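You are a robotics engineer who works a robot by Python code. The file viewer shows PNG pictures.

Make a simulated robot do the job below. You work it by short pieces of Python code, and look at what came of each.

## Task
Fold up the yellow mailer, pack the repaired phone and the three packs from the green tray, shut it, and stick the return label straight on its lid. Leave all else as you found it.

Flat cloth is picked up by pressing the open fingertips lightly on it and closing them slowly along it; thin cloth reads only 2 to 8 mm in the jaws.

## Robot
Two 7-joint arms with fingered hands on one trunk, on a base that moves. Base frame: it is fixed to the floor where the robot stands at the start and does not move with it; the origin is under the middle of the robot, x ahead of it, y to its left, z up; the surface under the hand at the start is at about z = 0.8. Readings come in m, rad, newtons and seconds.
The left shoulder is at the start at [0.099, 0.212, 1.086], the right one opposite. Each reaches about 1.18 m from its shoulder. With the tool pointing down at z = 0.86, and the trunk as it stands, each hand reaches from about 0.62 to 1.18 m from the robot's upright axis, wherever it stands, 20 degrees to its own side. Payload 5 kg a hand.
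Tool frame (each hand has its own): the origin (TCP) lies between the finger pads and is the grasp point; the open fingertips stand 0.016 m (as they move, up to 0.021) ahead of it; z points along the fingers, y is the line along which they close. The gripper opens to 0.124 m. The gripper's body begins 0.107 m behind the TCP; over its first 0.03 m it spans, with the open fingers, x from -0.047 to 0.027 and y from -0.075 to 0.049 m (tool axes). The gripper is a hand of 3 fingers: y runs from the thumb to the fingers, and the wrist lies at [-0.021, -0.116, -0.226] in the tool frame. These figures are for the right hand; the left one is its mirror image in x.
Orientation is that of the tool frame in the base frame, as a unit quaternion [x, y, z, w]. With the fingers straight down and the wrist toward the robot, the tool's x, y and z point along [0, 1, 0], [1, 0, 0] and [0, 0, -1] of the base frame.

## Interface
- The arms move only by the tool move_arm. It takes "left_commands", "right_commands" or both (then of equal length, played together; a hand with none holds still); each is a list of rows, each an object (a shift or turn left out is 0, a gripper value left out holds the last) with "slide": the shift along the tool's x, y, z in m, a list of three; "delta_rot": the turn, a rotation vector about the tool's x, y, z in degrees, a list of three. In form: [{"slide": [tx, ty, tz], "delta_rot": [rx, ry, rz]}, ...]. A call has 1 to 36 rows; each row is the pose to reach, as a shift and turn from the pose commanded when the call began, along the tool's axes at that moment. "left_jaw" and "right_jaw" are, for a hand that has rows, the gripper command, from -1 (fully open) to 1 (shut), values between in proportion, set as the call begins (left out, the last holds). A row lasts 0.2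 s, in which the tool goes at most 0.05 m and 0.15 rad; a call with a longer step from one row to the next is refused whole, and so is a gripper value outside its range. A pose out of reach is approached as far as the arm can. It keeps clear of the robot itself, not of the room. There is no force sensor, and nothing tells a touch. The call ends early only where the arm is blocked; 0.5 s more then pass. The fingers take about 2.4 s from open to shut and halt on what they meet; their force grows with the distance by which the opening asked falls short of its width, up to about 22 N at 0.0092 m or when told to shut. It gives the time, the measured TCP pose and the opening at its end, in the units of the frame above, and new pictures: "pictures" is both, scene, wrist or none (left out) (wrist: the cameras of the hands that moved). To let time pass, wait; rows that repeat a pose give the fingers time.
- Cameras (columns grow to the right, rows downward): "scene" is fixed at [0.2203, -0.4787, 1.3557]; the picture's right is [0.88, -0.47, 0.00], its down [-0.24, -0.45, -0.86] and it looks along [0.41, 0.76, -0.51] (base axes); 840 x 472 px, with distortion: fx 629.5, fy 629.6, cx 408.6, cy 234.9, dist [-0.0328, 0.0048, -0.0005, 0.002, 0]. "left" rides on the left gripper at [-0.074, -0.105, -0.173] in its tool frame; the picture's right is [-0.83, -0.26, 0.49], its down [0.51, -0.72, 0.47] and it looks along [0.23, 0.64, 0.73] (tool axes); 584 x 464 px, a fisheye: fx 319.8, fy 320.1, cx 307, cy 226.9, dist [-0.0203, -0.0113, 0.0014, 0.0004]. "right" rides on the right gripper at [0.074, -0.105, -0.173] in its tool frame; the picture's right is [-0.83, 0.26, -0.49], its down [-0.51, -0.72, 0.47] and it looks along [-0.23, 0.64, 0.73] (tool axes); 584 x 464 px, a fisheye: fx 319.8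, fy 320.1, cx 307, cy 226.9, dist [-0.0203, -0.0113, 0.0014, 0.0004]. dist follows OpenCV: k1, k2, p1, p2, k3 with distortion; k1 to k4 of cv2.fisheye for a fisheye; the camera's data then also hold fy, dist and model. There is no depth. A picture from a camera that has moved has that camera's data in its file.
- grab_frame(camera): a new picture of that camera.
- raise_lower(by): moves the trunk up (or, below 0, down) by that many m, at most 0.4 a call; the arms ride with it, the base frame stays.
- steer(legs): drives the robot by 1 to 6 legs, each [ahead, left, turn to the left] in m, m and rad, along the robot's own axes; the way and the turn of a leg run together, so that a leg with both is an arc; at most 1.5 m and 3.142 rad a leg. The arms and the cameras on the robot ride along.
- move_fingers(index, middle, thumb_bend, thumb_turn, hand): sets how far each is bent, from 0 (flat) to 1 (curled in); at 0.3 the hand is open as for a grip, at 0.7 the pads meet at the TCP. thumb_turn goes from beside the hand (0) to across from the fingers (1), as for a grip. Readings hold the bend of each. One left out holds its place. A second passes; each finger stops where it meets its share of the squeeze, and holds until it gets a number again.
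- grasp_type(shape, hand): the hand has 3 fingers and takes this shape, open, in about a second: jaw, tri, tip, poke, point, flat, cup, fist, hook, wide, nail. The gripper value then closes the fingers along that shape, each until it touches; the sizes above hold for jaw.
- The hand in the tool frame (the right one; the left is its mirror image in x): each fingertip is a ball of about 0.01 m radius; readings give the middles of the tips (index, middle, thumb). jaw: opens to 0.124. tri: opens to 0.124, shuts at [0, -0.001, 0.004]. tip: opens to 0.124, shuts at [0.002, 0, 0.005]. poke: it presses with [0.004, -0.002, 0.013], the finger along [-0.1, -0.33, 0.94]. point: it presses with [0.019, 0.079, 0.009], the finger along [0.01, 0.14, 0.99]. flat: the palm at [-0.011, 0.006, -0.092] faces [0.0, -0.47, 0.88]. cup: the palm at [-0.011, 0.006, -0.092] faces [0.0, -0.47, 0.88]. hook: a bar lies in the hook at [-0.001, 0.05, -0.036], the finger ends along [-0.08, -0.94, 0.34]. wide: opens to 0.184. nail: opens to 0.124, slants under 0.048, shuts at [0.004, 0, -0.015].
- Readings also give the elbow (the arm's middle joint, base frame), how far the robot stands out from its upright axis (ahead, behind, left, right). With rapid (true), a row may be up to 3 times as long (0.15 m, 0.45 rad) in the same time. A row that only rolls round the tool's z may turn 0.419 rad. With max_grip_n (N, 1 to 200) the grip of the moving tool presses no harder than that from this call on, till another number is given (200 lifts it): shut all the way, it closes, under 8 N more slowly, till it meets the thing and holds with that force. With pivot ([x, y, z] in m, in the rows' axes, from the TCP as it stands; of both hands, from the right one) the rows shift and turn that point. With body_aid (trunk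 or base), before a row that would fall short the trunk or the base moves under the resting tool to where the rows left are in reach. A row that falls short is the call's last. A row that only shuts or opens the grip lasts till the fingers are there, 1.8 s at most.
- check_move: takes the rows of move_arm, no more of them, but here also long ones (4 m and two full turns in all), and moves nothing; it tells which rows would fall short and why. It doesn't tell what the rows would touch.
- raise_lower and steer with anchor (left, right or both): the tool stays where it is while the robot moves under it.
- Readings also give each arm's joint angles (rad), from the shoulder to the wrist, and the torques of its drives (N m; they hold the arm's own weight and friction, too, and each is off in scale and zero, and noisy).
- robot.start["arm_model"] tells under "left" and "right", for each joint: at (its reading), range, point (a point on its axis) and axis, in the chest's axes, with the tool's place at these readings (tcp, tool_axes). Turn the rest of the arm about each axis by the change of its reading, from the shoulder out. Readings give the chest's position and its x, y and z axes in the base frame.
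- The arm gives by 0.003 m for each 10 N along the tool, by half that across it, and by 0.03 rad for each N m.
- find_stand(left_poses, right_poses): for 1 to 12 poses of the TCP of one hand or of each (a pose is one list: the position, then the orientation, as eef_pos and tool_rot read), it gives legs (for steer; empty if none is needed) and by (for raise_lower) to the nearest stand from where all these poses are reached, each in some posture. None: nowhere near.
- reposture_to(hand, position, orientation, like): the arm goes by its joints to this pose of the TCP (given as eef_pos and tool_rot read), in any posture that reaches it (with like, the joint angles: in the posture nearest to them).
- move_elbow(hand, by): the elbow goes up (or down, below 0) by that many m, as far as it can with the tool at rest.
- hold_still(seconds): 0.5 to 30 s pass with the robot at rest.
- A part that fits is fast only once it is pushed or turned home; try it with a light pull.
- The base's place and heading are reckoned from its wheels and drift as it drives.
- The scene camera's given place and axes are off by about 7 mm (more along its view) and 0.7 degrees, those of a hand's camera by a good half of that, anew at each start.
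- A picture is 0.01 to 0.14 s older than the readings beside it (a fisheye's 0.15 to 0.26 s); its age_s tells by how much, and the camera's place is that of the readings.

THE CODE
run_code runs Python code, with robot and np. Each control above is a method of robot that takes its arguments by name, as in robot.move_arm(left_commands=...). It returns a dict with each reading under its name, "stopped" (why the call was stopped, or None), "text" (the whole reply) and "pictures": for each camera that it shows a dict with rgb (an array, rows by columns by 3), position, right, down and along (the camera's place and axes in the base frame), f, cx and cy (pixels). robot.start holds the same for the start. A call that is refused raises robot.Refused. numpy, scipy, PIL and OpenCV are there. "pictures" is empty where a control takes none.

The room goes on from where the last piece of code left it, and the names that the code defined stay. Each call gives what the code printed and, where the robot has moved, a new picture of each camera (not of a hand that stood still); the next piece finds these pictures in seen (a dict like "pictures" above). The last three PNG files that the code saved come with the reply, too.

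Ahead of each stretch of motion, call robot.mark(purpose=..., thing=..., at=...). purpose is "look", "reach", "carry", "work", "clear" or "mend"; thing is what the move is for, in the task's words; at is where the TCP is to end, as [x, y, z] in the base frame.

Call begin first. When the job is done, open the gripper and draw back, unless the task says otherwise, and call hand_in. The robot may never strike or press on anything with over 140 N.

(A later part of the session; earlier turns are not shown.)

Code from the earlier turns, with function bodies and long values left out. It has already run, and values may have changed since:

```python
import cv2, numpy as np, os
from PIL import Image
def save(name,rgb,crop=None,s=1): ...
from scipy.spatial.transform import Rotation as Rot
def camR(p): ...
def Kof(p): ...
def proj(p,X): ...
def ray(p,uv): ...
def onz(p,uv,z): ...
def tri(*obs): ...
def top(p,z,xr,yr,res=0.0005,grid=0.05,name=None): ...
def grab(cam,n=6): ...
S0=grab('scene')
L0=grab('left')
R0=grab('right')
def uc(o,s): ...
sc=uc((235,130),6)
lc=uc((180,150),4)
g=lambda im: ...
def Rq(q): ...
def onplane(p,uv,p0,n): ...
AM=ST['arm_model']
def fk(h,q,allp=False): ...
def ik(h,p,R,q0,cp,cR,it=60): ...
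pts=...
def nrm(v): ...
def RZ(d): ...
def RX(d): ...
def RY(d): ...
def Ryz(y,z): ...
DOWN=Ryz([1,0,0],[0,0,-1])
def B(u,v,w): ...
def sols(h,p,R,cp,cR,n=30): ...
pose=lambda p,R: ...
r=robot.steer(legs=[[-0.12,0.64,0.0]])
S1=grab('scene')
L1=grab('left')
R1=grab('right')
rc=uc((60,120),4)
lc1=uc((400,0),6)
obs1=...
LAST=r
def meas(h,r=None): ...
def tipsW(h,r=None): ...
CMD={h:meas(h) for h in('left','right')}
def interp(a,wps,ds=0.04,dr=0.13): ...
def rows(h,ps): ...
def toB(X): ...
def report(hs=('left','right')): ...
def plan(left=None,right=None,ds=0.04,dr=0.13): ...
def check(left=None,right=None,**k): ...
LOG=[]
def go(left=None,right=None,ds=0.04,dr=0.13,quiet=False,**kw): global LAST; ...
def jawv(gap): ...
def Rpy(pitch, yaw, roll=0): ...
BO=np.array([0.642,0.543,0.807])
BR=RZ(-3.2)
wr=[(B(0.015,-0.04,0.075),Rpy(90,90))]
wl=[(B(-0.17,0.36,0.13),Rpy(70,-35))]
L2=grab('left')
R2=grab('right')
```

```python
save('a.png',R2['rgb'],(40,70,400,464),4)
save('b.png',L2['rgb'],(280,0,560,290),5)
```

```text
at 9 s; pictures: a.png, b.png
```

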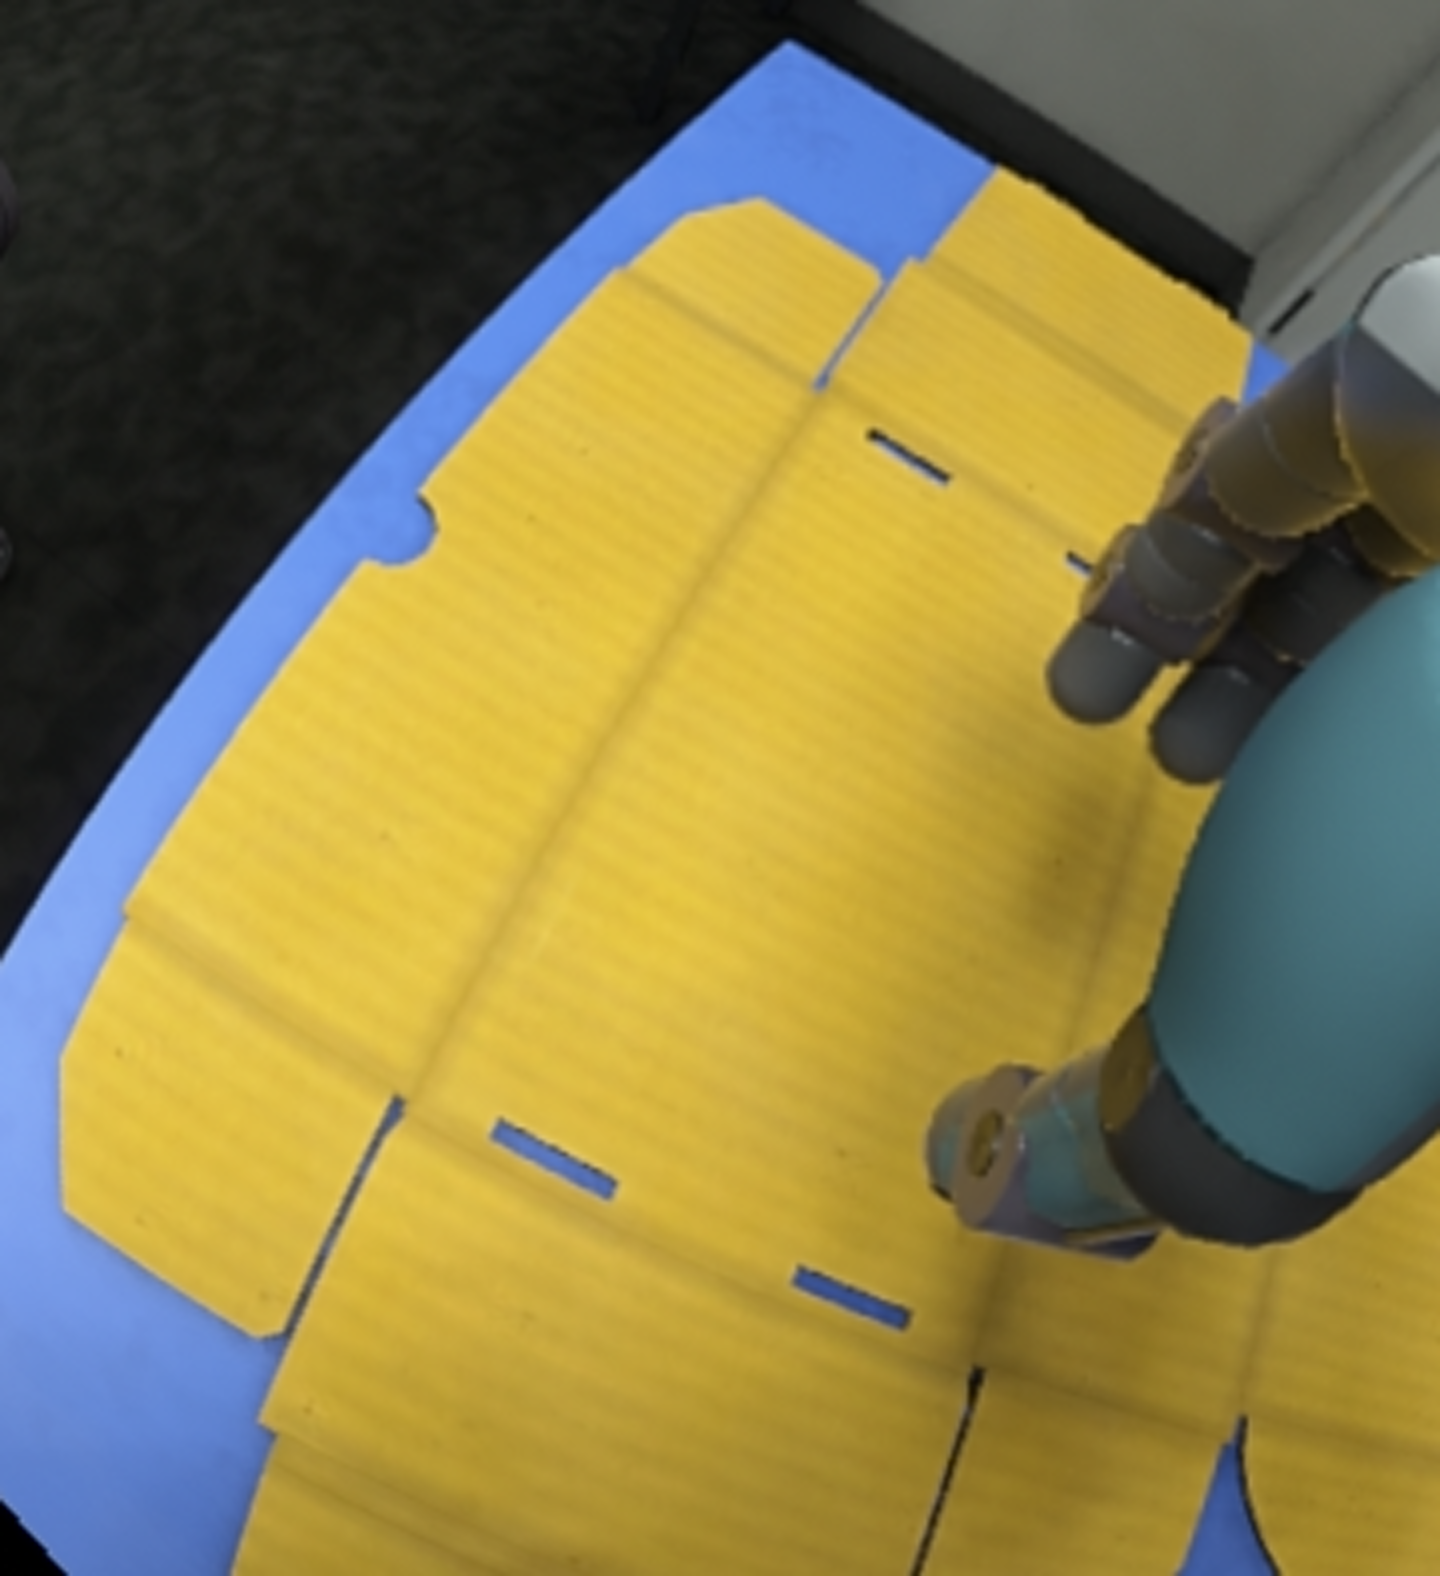

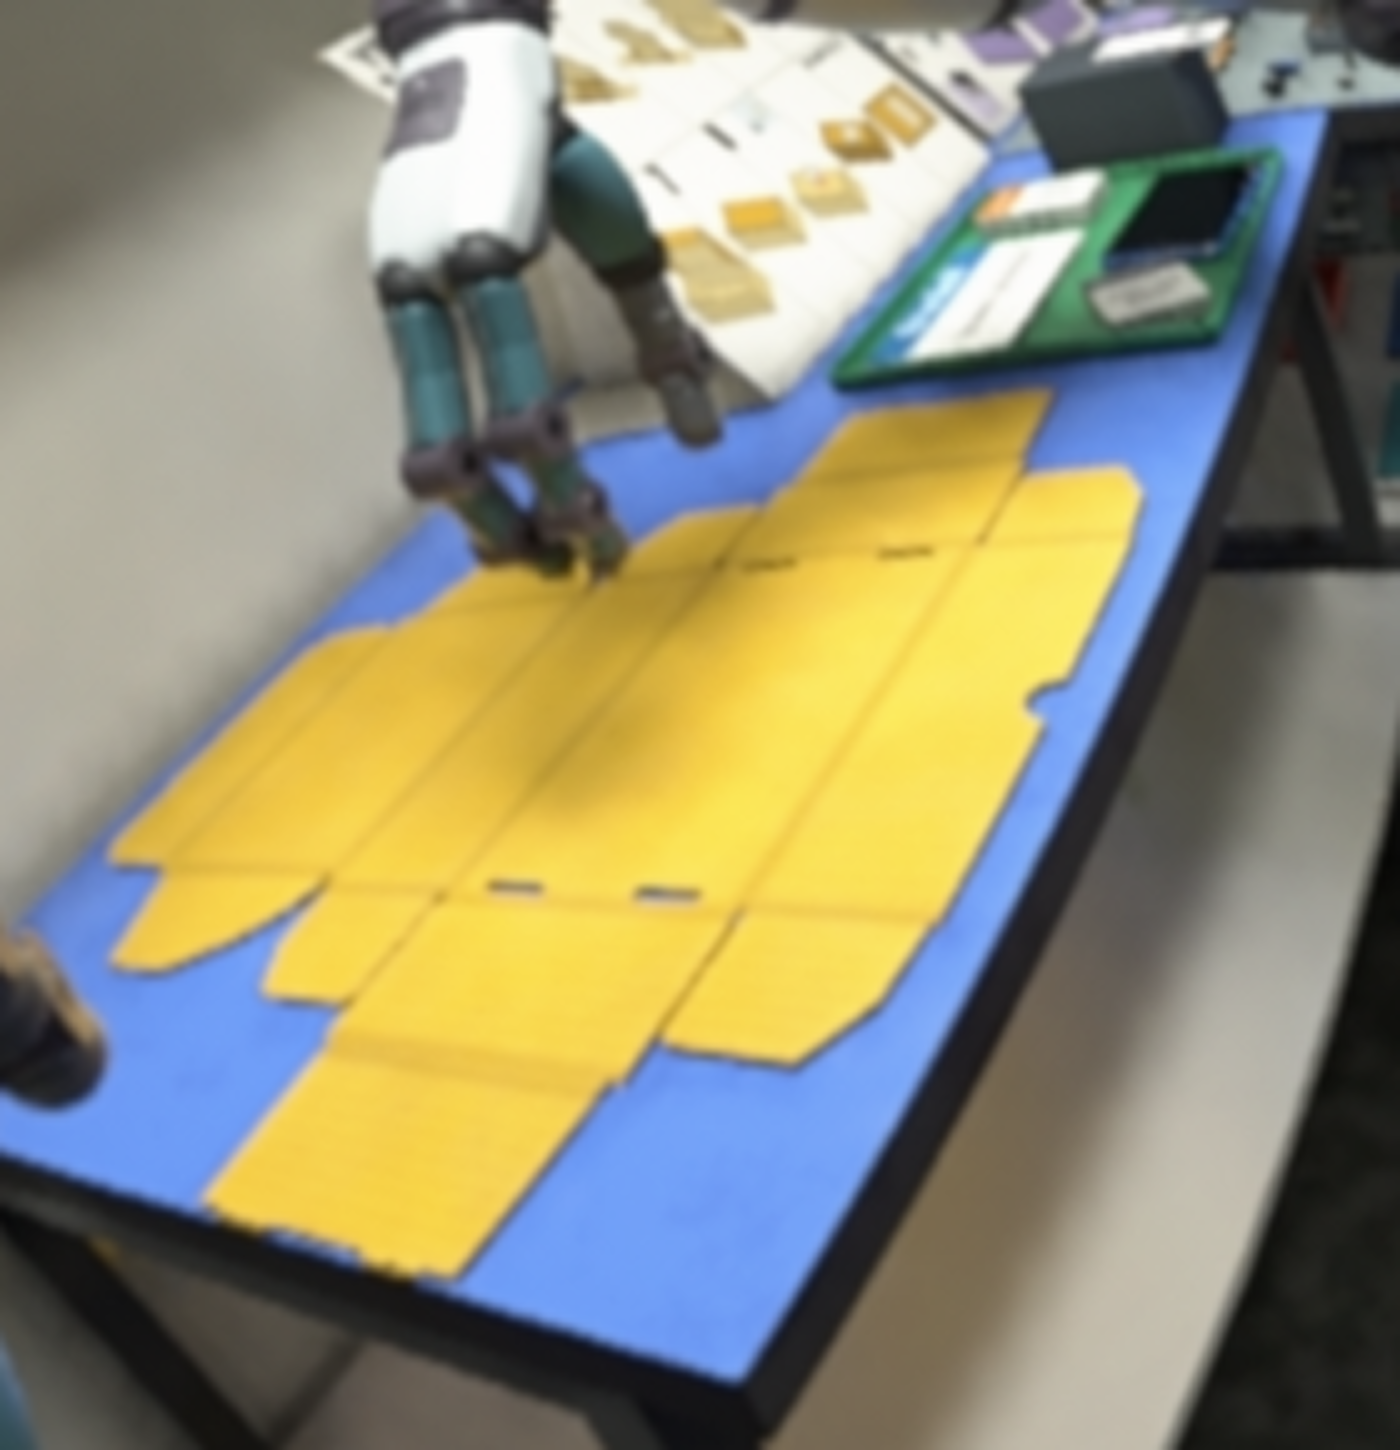

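```python
from scipy.optimize import least_squares
rc2=uc((40,70),4);lc2=uc((280,0),5)
OBS=[]
for k,(a,b) in pts.items() if isinstance(pts,dict) else []: pass
pts0={'baseFR':((597,548),(888,797)),'baseBR':((982,463),(770,484)),'baseFL':((388,265),(362,987)),
'RinF':((797,781),(1263,577)),'RinB':((1168,690),(1116,316)),'RoutF':((681,662),(1081,698)),'RoutB':((1081,571),(938,396)),
'earFR1':((497,674),(1095,855)),'earBR1':((1205,513),(851,313)),
'wingR1':((1506,432),(741,130)),'wingR0':((1400,457),(772,190)),'lidhR':((1172,410),(695,349)),
'tableFL':((50,160),(141,1222)),'LinF':((297,108),(108,1032)),'LinB':((583,60),(82,806)),'notchR':((292,455),(683,1070)),'notchL':((269,421),(627,1088)),
'fwR':((383,595),(950,972)),'card':((1417,690),(1115,156)),'LoutF':((333,190),(230,1020)),'earFL1':((208,224),(275,1120))}
for k,(a,b) in pts0.items(): OBS+=[('S0',k,sc(*a)),('L0',k,lc(*b))]
for k,(a,b) in obs1.items():
    if k not in('earFL0','earBL0'): OBS+=[('R1',k,rc(*a)),('L1',k,lc1(*b))]
for k,a in dict(RinF=(1263,1192),RoutF=(1131,1163),earFR1=(1068,1258),notchL=(648,1132),notchR=(707,1158),fwR=(933,1256)).items(): OBS.append(('R1',k,rc(*a)))
for k,a in dict(tableFL=(789,39),LinF=(999,164),LinB=(1252,335),LoutF=(912,257),baseFL=(820,390),earFL1=(762,197),notchL=(417,494),notchR=(361,561),fwR=(122,913),earFR1=(63,1209),baseFR=(399,1100),RoutF=(258,1421),baseBR=(979,1368),lidhR=(1243,1417)).items(): OBS.append(('R2',k,rc2(*a)))
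for k,a in dict(tableFL=(738,1387),LinF=(455,1280),LinB=(201,1200),LoutF=(624,1087),earFL1=(797,1066),baseFL=(742,910),baseBL=(443,896),earBL1=(261,992),wingL1=(108,964),lidhL=(327,882),notchL=(1045,720),notchR=(1066,683),baseFR=(982,541),baseBR=(724,561),RinF=(1052,390),RinB=(845,413),card=(776,402)).items(): OBS.append(('L2',k,lc2(*a)))
OBS+=[('R0','card',(56,221)),('R0','cardT',(136,22.5)),('L0','cardT',(360,10)),('S0','cardT',uc((470,70),4)(381,43)),('L2','cardT',lc2(317,52)),('S0','tableBL',uc((230,110),5)(1046,67))]
IM=dict(S0=(S0,'scene',0),L0=(L0,'left',0),R0=(R0,'right',0),R1=(R1,'right',1),L1=(L1,'left',1),R2=(R2,'right',1),L2=(L2,'left',1))
def adj(p,m,d=None):
    q=dict(p);C=camR(p).T; pos=p['position']+C@m[:3]; C=C@Rot.from_rotvec(m[3:]).as_matrix()
    if d is not None:
        Rz=RZ(np.degrees(d[2])); c=np.array([0.6,0.5,0]); pos=Rz@(pos-c)+c+[d[0],d[1],0]; C=Rz@C
    q['position']=pos;q['right'],q['down'],q['along']=C.T;return q
names=sorted({o[1] for o in OBS})
X0=np.array([tri(*[(IM[i][0],uv) for i,k,uv in OBS if k==n])[0] for n in names])
r2=LAST
def unpack(x): return dict(left=x[0:6],right=x[6:12],scene=x[12:18]),x[18:21],x[21:21+6*4].reshape(4,6),x[45:].reshape(-1,3)
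def res(x):
    M,d,e,X=unpack(x);ex=dict(R1=e[0],L1=e[1],R2=e[2],L2=e[3])
    cams={i:adj(p,M[c]+ex.get(i,0),d if s==0 else None) for i,(p,c,s) in IM.items()}
    out=[(proj(cams[i],X[names.index(k)])[0]-uv)/0.5 for i,k,uv in OBS]
    tw=tipsW('right',r2); out.append((proj(cams['R2'],tw[:2])-[rc2(1095,675),rc2(1198,735)]).ravel()/1.5)
    out+= [M['left']/np.r_[[.003]*3,[.005]*3],M['right']/np.r_[[.003]*3,[.005]*3],M['scene']/np.r_[[.006]*3,[.009]*3],d/[.01,.01,.01],(e/np.r_[[.0004]*3,[.001]*3]).ravel()]
    zb=[X[names.index(k),2] for k in('baseFR','baseFL','baseBR','baseBL','lidhR','lidhL')]; out.append((zb-np.mean(zb))/0.0005)
    return np.concatenate(out)
sol=least_squares(res,np.r_[np.zeros(45),X0.ravel()],loss='soft_l1',x_scale=0.01)
MC,DR,e,X=unpack(sol.x);print(MC,DR,np.sqrt(np.mean(sol.fun**2)))
PT=dict(zip(names,X))
BO=np.mean([PT[k] for k in('baseFR','baseFL','baseBR','baseBL')],0)
v=PT['LinF']+PT['LinB']-PT['RinF']-PT['RinB'];BR=RZ(np.degrees(np.arctan2(-v[0],v[1])));print(BO,np.degrees(np.arctan2(-v[0],v[1])))
for k in names: print(k,PT[k],toB(PT[k]))
```

```text
{'left': array([-0.0028,  0.0009,  0.0002, -0.0029,  0.0111,  0.0114]), 'right': array([-0.0002,  0.002 ,  0.0013, -0.0008,  0.0025,  0.0004]), 'scene': array([-0.0007,  0.0015, -0.002 , -0.0008,  0.0057, -0.0046])} [-0.0001 -0.0019  0.0011] 0.7532129021548088
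[0.6385 0.5385 0.8036] -3.3744843423984907
LinB [0.7089 0.7842 0.8051] [0.0557 0.2495 0.0015]
LinF [0.5972 0.7917 0.8046] [-0.0561  0.2503  0.001 ]
LoutB [0.7121 0.7123 0.8042] [0.0632 0.1778 0.0005]
LoutF [0.5866 0.7203 0.8027] [-0.0626  0.1785 -0.0009]
RinB [0.679  0.2859 0.8045] [ 0.0553 -0.2497  0.0009]
RinF [0.5683 0.2926 0.8035] [-0.0557 -0.2496 -0.0001]
RoutB [0.6906 0.3573 0.8027] [ 0.0627 -0.1778 -0.0009]
RoutF [0.5656 0.3646 0.8027] [-0.0626 -0.1779 -0.001 ]
baseBL [0.7087 0.6412 0.8035] [ 0.064   0.1067 -0.0001]
baseBR [0.6949 0.4279 0.8039] [ 0.0628 -0.1071  0.0002]
baseFL [0.5819 0.6494 0.8036] [-0.0631  0.1074 -0.0001]
baseFR [0.5687 0.4355 0.8035] [-0.0636 -0.107  -0.0001]
card [0.7363 0.249  0.8064] [ 0.1147 -0.2832  0.0027]
cardT [0.8855 0.2395 1.0666] [ 0.2641 -0.2839  0.2629]
earBL1 [0.7589 0.6947 0.806 ] [0.111  0.163  0.0023]
earBR1 [0.7404 0.3697 0.8035] [ 0.1116 -0.1625 -0.0002]
earFL1 [0.5365 0.7085 0.8038] [-0.1119  0.1637  0.0001]
earFR1 [0.5173 0.3824 0.8026] [-0.1118 -0.1629 -0.001 ]
fwR [0.5033 0.44   0.8026] [-0.1292 -0.1063 -0.001 ]
lidhL [0.7763 0.6308 0.8034] [ 0.1321  0.1002 -0.0002]
lidhR [0.7646 0.4318 0.8036] [ 0.1321 -0.0991  0.    ]
notchL [0.5097 0.5576 0.8029] [-0.1298  0.0115 -0.0008]
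notchR [0.5085 0.5354 0.8024] [-0.1296 -0.0108 -0.0012]
tableBL [0.985  0.7695 0.8021] [ 0.3323  0.251  -0.0015]
tableFL [0.5069 0.8006 0.8005] [-0.1468  0.254  -0.0031]
wingL1 [0.8682 0.6815 0.8057] [0.2209 0.1563 0.002 ]
wingR0 [0.8117 0.3715 0.8043] [ 0.1827 -0.1565  0.0007]
wingR1 [0.8494 0.3692 0.8047] [ 0.2205 -0.1566  0.0011]
at 9 s; pictures: none, as the robot has not moved
```

```python
def cal(p,c): return adj(p,MC[c],DR if c=='scene' else None)
def G(c,n=6): return cal(grab(c,n),c)
def view(p,o,a,b,ar,br,res=0.0004,grid=0.02,name=None,gam=1):
    # plane through o (box frame), picture up = a, picture left = b
    xs=np.arange(ar[1],ar[0],-res);ys=np.arange(br[1],br[0],-res)
    X,Y=np.meshgrid(xs,ys,indexing='ij')
    Q=np.array(o,float)+X.ravel()[:,None]*np.array(a,float)+Y.ravel()[:,None]*np.array(b,float)
    uv=proj(p,BO+Q@BR.T).astype(np.float32).reshape(*X.shape,2)
    im=cv2.remap(p['rgb'],uv[...,0],uv[...,1],cv2.INTER_CUBIC)
    if gam!=1: im=(255*(im/255.)**gam).astype(np.uint8)
    o_=im.copy()
    if grid:
        for x in np.arange(np.ceil(ar[0]/grid)*grid,ar[1],grid):
            r=int(round((ar[1]-x)/res)); cv2.line(o_,(0,r),(im.shape[1],r),(255,0,0),1); cv2.putText(im,'%d'%round(x*1000),(2,r-2),0,0.45,(255,0,0),1);cv2.putText(o_,'%d'%round(x*1000),(2,r-2),0,0.45,(255,0,0),1)
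        for y in np.arange(np.ceil(br[0]/grid)*grid,br[1],grid):
            c=int(round((br[1]-y)/res)); cv2.line(o_,(c,0),(c,im.shape[0]),(255,0,0),1); cv2.putText(im,'%d'%round(y*1000),(c+2,12),0,0.45,(255,0,0),1);cv2.putText(o_,'%d'%round(y*1000),(c+2,12),0,0.45,(255,0,0),1)
    im=cv2.addWeighted(o_,.3,im,.7,0)
    if name: Image.fromarray(im).save(name)
    return im
def topB(p,w,ur,vr,**k): return view(p,(0,0,w),(1,0,0),(0,1,0),ur,vr,**k)
_=topB(cal(R1,'right'),0,(-0.16,0.34),(-0.06,0.28),name='a.png',res=0.00035)
_=topB(cal(R2,'right'),0,(-0.16,0.34),(-0.26,0.02),name='b.png',res=0.00035)
```

```text
at 9 s; pictures: a.png, b.png
```

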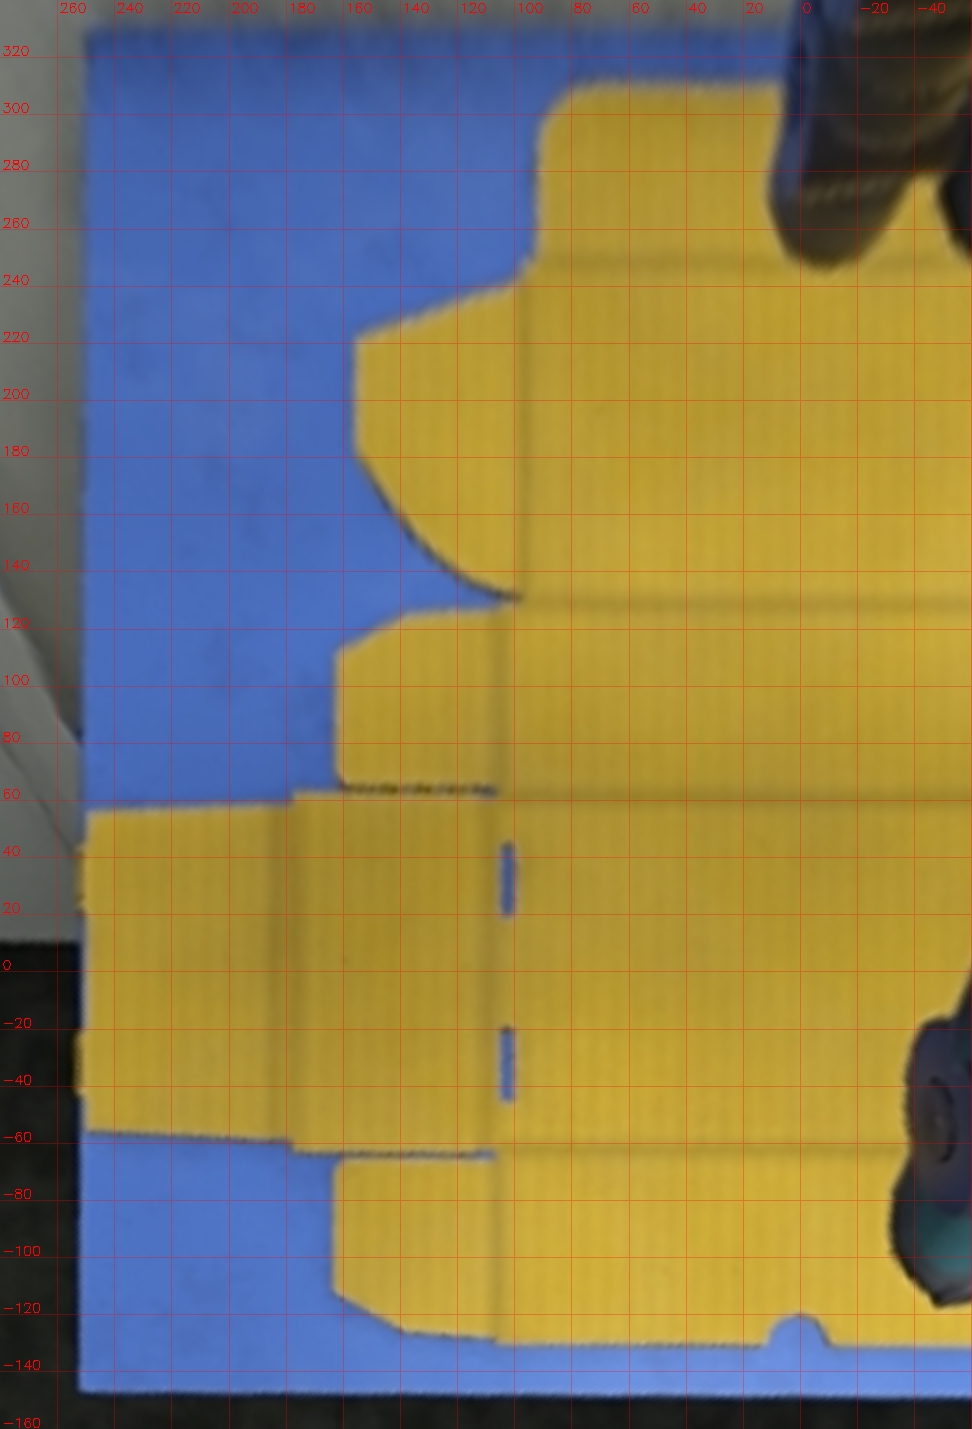

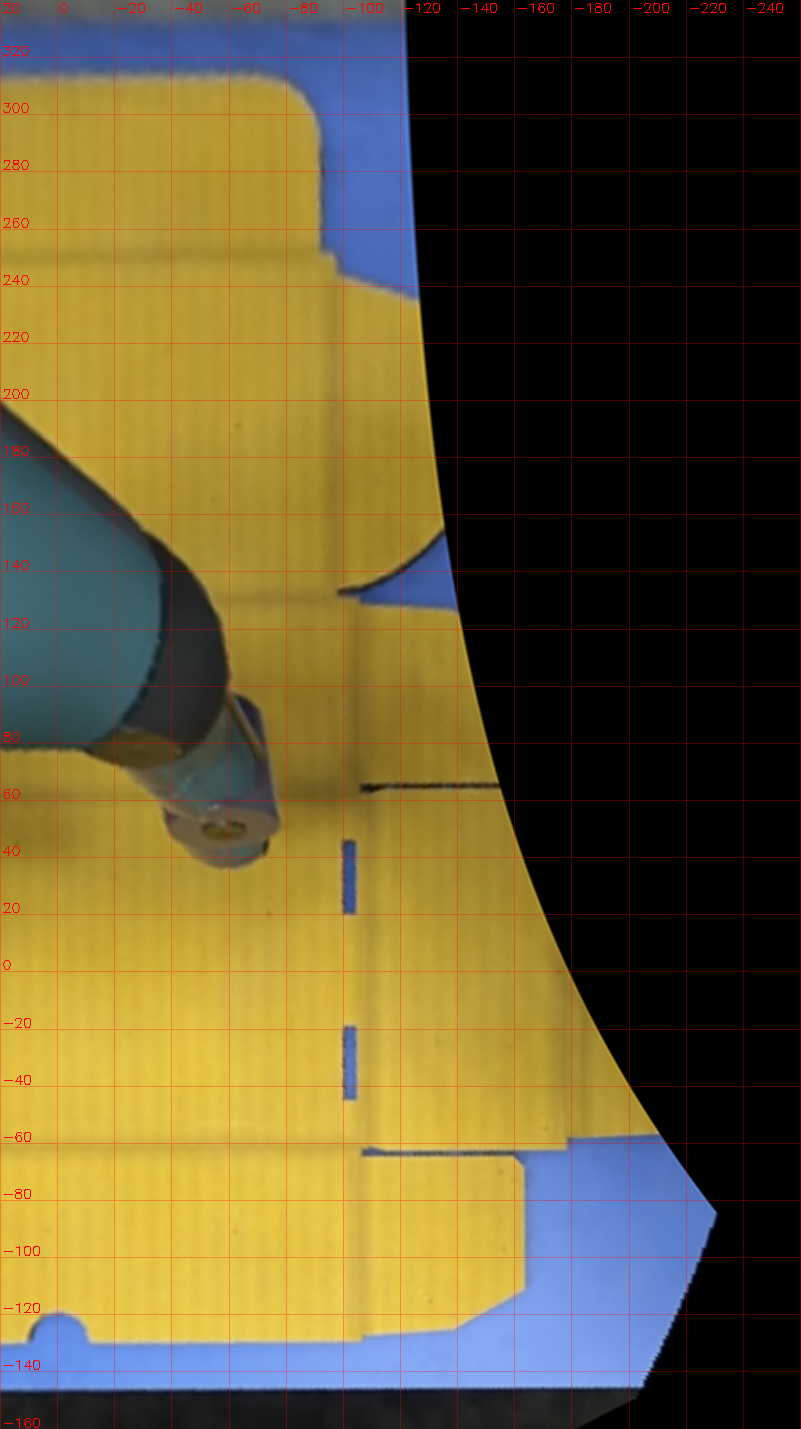

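```python
def sync(*hs):
    for h in hs: CMD[h]=meas(h)
def force(h,r0,r1):
    q=r1[h+'_joint angles'];P_,Rt,pts,ax=fk(h,q,True);cR=np.array(r1['chest axes']).T
    J=np.cross(ax,P_-pts); dt=np.array(r1[h+'_joint torques'])-np.array(r0[h+'_joint torques'])
    w=np.array([1,1,1,1,3,3,3])
    return (cR@np.linalg.lstsq(J*w[:,None],dt*w,rcond=None)[0]).round(1)
sync('left','right')
robot.mark(purpose='reach',thing='yellow mailer',at=B(0.015,-0.04,0.0115).tolist())
r0=LAST
go(right=[(B(0.015,-0.04,0.025),Rpy(90,90),0.025),(B(0.015,-0.04,0.0115),Rpy(90,90),0.005)])
print(force('right',r0,LAST), LAST['right_fingertips'])
```

```text
t 10.9 stopped: None
right tcp [0.6488 0.4986 0.8194] B [ 0.0126 -0.0392  0.0158] err mm [-2.3  0.9  4.3] rot err deg [ 0.    0.11 -0.06] gap 0.069 bend [0.48, 0.48, 0.48, 1.0]
   tipsB [[0.0049, 0.0042, 0.0105], [0.0285, 0.0048, 0.0112], [0.0129, -0.0837, 0.0121]] q [1.686, 0.731, -0.888, 1.602, 1.653, -1.424, -0.785] tau [36.91, 10.81, 12.58, 4.47, 1.11, -0.11, -0.12] elbow [0.313, 0.1373, 0.9228]
[-2.5 -0.  -4.6] [[0.0077, 0.0434, 0.0053], [-0.0159, 0.044, 0.0045], [-0.0004, -0.0445, 0.0037]]
at 11 s; pictures: scene, right
```

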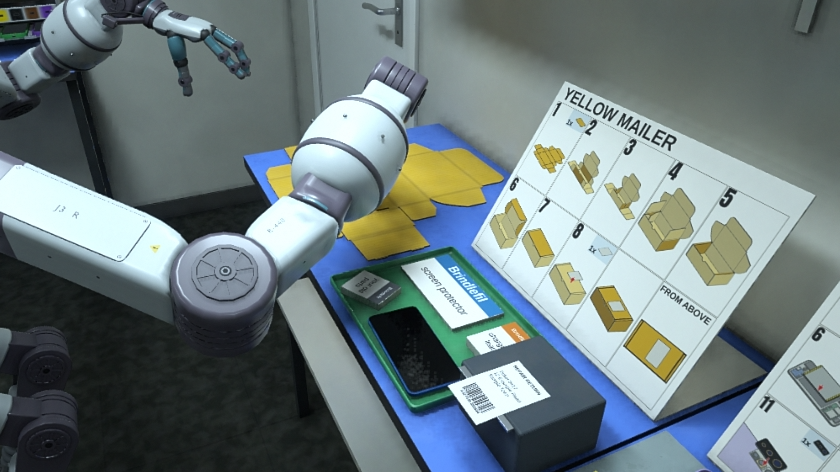

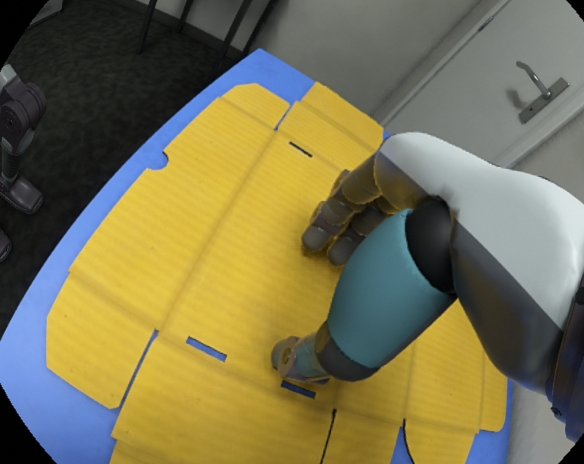

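```python
CMD['right']=(CMD['right'][0]+[-0.0019,0.0004,0],CMD['right'][1])
BO0,BR0=BO.copy(),BR.copy()
Rpin=BR@RX(1.2)@RZ(90)@DOWN
robot.mark(purpose='work',thing='yellow mailer',at=B(-0.047,0.138,0.0115).tolist())
go(right=[(B(0.013-0.06,-0.04+0.178,0.0115),Rpin,0.015)])
BO=B(-0.06,0.178,0)
Rr=G('right');Ll=G('left')
_=topB(Rr,0,(-0.16,0.2),(-0.2,0.28),name='a.png',res=0.0004)
save('b.png',Ll['rgb'],None,2)
```

```text
t 14.0 stopped: None
right tcp [0.6024 0.6782 0.8195] B [-0.0443  0.1373  0.0159] err mm [ 2.7 -0.8  4.4] rot err deg [-0.86 -0.05 -0.41] gap 0.0702 bend [0.47, 0.47, 0.48, 1.0]
   tipsB [[-0.0528, 0.1827, 0.0113], [-0.0281, 0.1827, 0.0106], [-0.0436, 0.0908, 0.0119]] q [1.71, 0.525, -0.986, 1.724, 1.48, -1.344, -0.478] tau [35.63, 5.19, 10.32, 4.29, 1.0, 0.58, -0.14] elbow [0.3625, 0.2219, 0.9017]
at 14 s; pictures: scene, right, a.png, b.png
```

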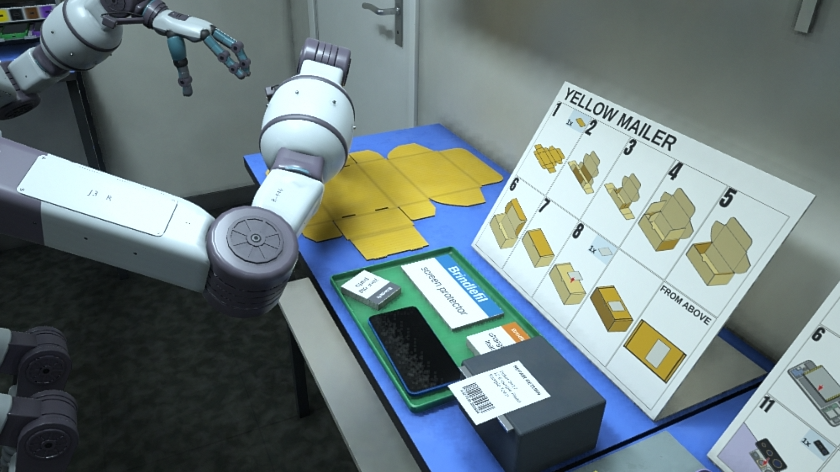

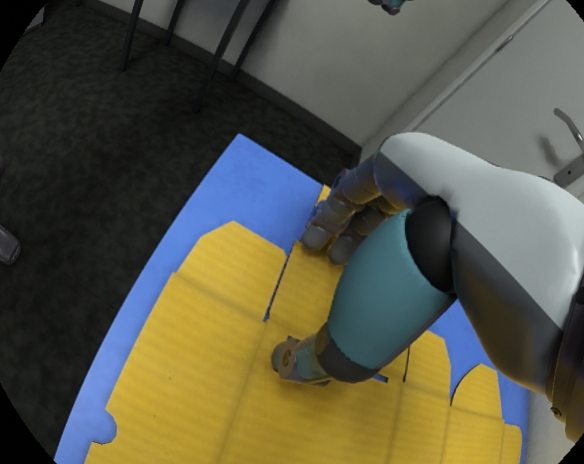

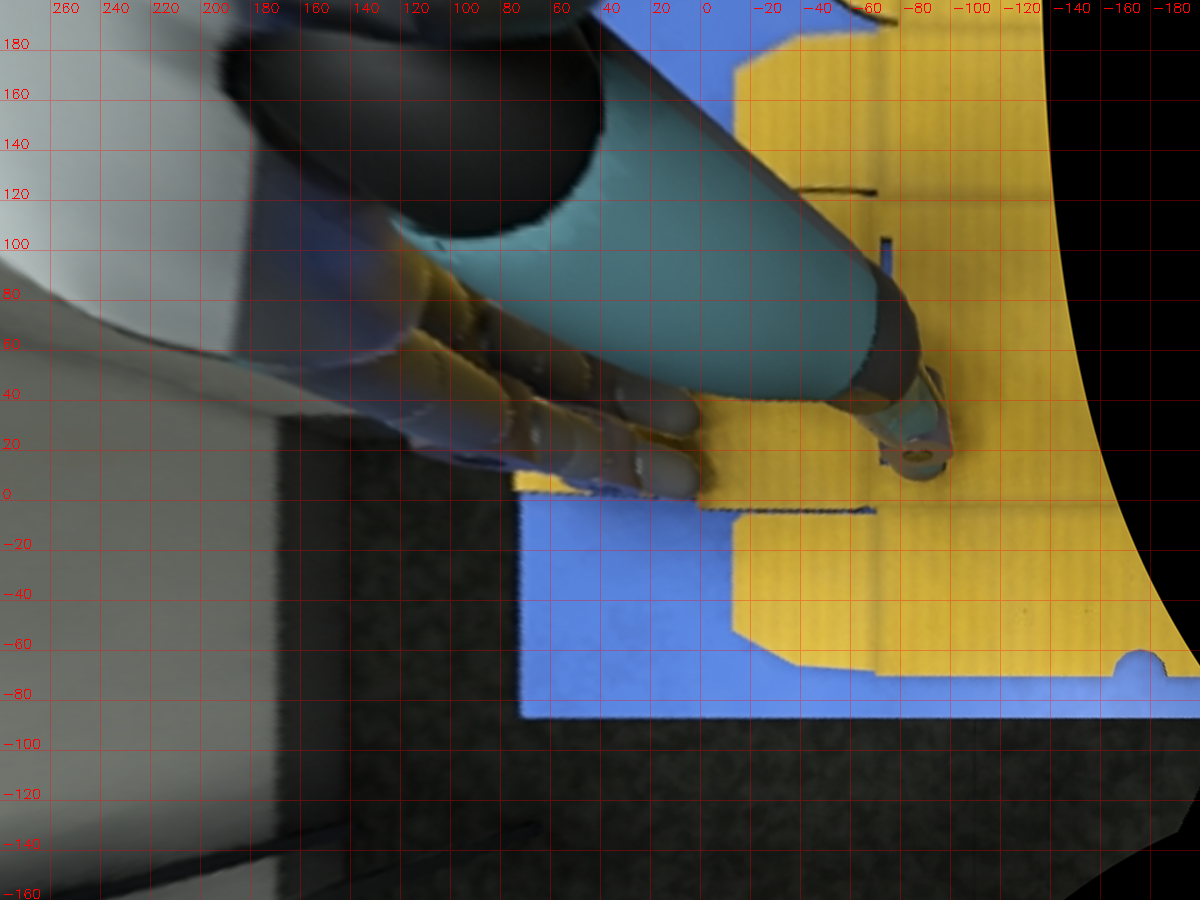

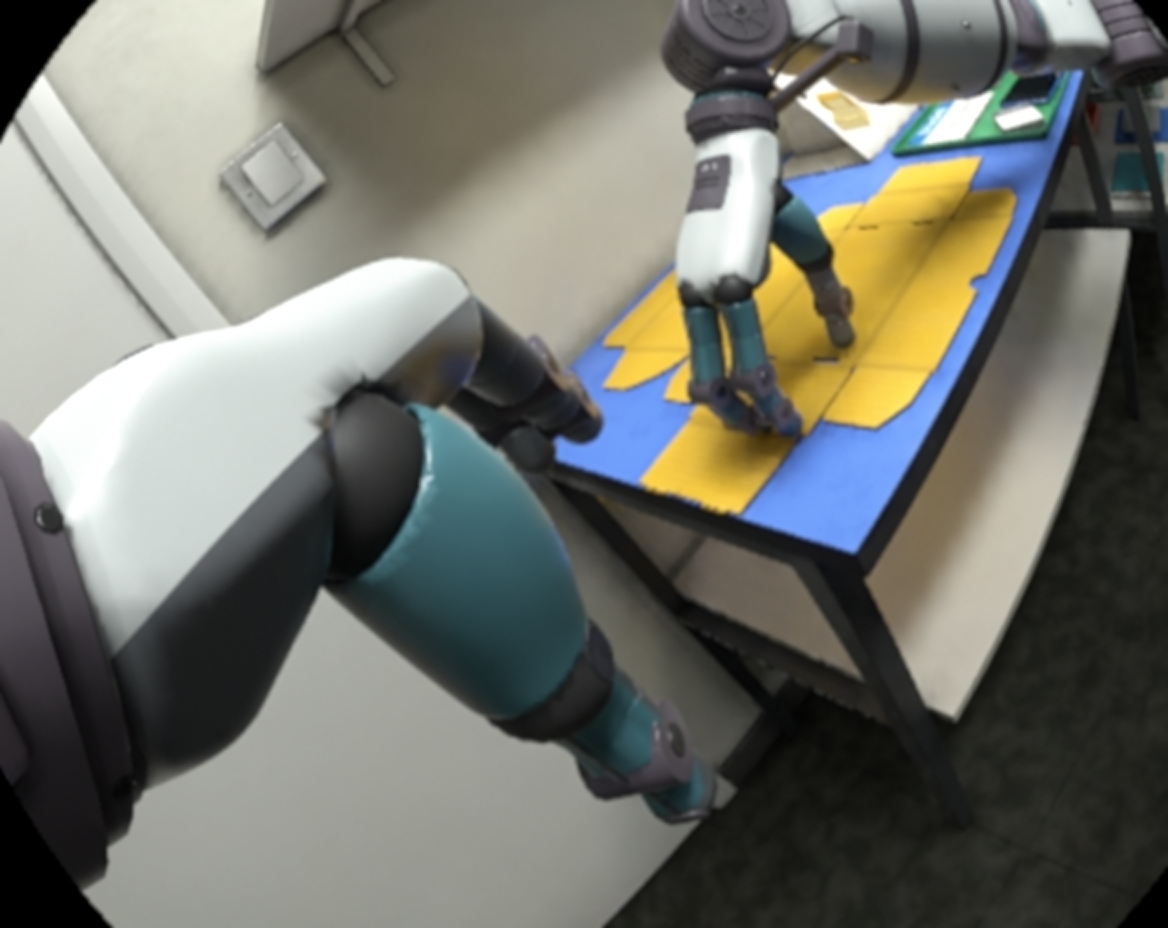

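```python
BO=BO0.copy()
_=topB(Rr,0,(-0.16,0.26),(-0.06,0.28),name='a.png',res=0.0004)
def track(h,wps,**k):
    q=np.array(LAST[h+'_joint angles']);cp=np.array(LAST['chest position']);cR=np.array(LAST['chest axes']).T
    a=CMD[h];lo,hi=np.array(AM[h]['range']).T
    for w in wps:
        for p,R in interp(a,[w]): q,e,el=ik(h,p,R,q,cp,cR)
        a=w[:2]; P_,Rt,pts,ax=fk(h,q,True)
        print(h,'q',q.round(2),'err %.4f'%e,'margin %.2f'%np.min(np.r_[q-lo,hi-q]),'elbow',el.round(3),'wrist',(cp+cR@pts[5]).round(3))
R0d=Rpy(90,0)
wr=[(B(-0.04,0.12,0.04),Rpin),(B(0.141,-0.180,0.04),R0d),(B(0.141,-0.180,0.012),R0d),(B(0.075,0.008,0.012),R0d)]
track('right',wr);check(right=wr)
```

```text
right q [ 1.73  0.55 -0.96  1.72  1.53 -1.37 -0.5 ] err 0.0000 margin 0.64 elbow [0.361 0.214 0.914] wrist [0.62  0.539 1.067]
right q [ 1.71  0.82 -0.89  1.62  0.84 -1.38  0.68] err 0.0000 margin 0.63 elbow [0.293 0.108 0.945] wrist [0.652 0.336 1.069]
right q [ 1.68  0.82 -0.9   1.62  0.81 -1.34  0.69] err 0.0000 margin 0.67 elbow [0.288 0.108 0.934] wrist [0.652 0.336 1.041]
right q [ 1.7   0.61 -0.99  1.79  0.66 -1.56  0.97] err 0.0000 margin 0.45 elbow [0.344 0.189 0.908] wrist [0.597 0.528 1.041]
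20 rows: every row is in reach
right fingertips at the last pose, as now bent (base frame): [[0.76, 0.547, 0.811], [0.76, 0.522, 0.811], [0.668, 0.543, 0.813]]
at 14 s; pictures: scene, a.png
```

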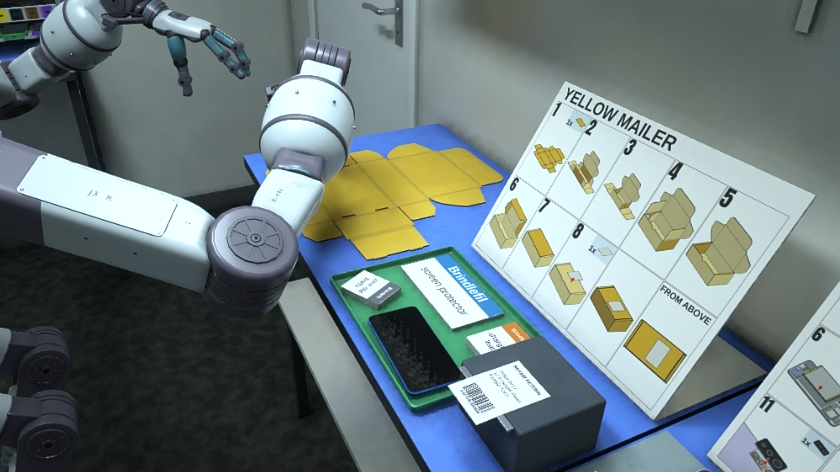

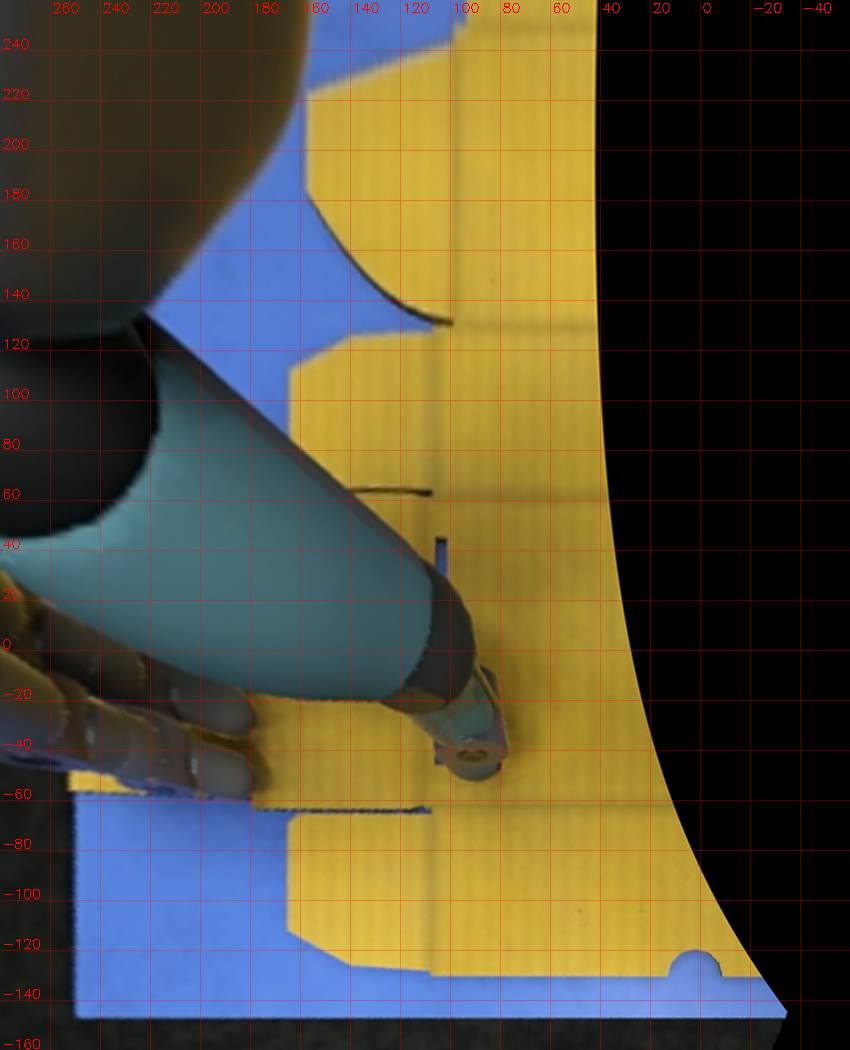

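```python
BO=BO0+BR0@[0,0.001,0]
R0d=Rpy(89,0)
robot.mark(purpose='mend',thing='yellow mailer',at=B(0.139,-0.179,0.012).tolist())
go(right=[(B(-0.035,0.11,0.04),Rpin),(B(0.139,-0.179,0.035),R0d),(B(0.139,-0.179,0.012),R0d,0.008)],right_jaw=jawv(0.105))
print(LAST['right_fingertips'])
Rr=G('right');_=topB(Rr,0,(-0.1,0.33),(-0.28,0.1),name='a.png',res=0.0004)
```

```text
t 18.1 stopped: None
right tcp [0.767  0.3501 0.8177] B [ 0.1393 -0.1815  0.0141] err mm [ 0.2 -2.5  2.1] rot err deg [-0.45  0.2  -0.36] gap 0.1063 bend [0.36, 0.36, 0.35, 0.98]
   tipsB [[0.2009, -0.173, 0.0097], [0.2018, -0.1981, 0.01], [0.0762, -0.1812, 0.0087]] q [1.67, 0.822, -0.888, 1.644, 0.792, -1.349, 0.7] tau [39.28, 13.36, 15.85, 4.58, -0.44, 0.79, -0.2] elbow [0.2887, 0.105, 0.9274]
[[0.0089, 0.0614, 0.0052], [-0.0162, 0.0625, 0.0051], [0.0, -0.0632, 0.0045]]
at 18 s; pictures: scene, right, a.png
```

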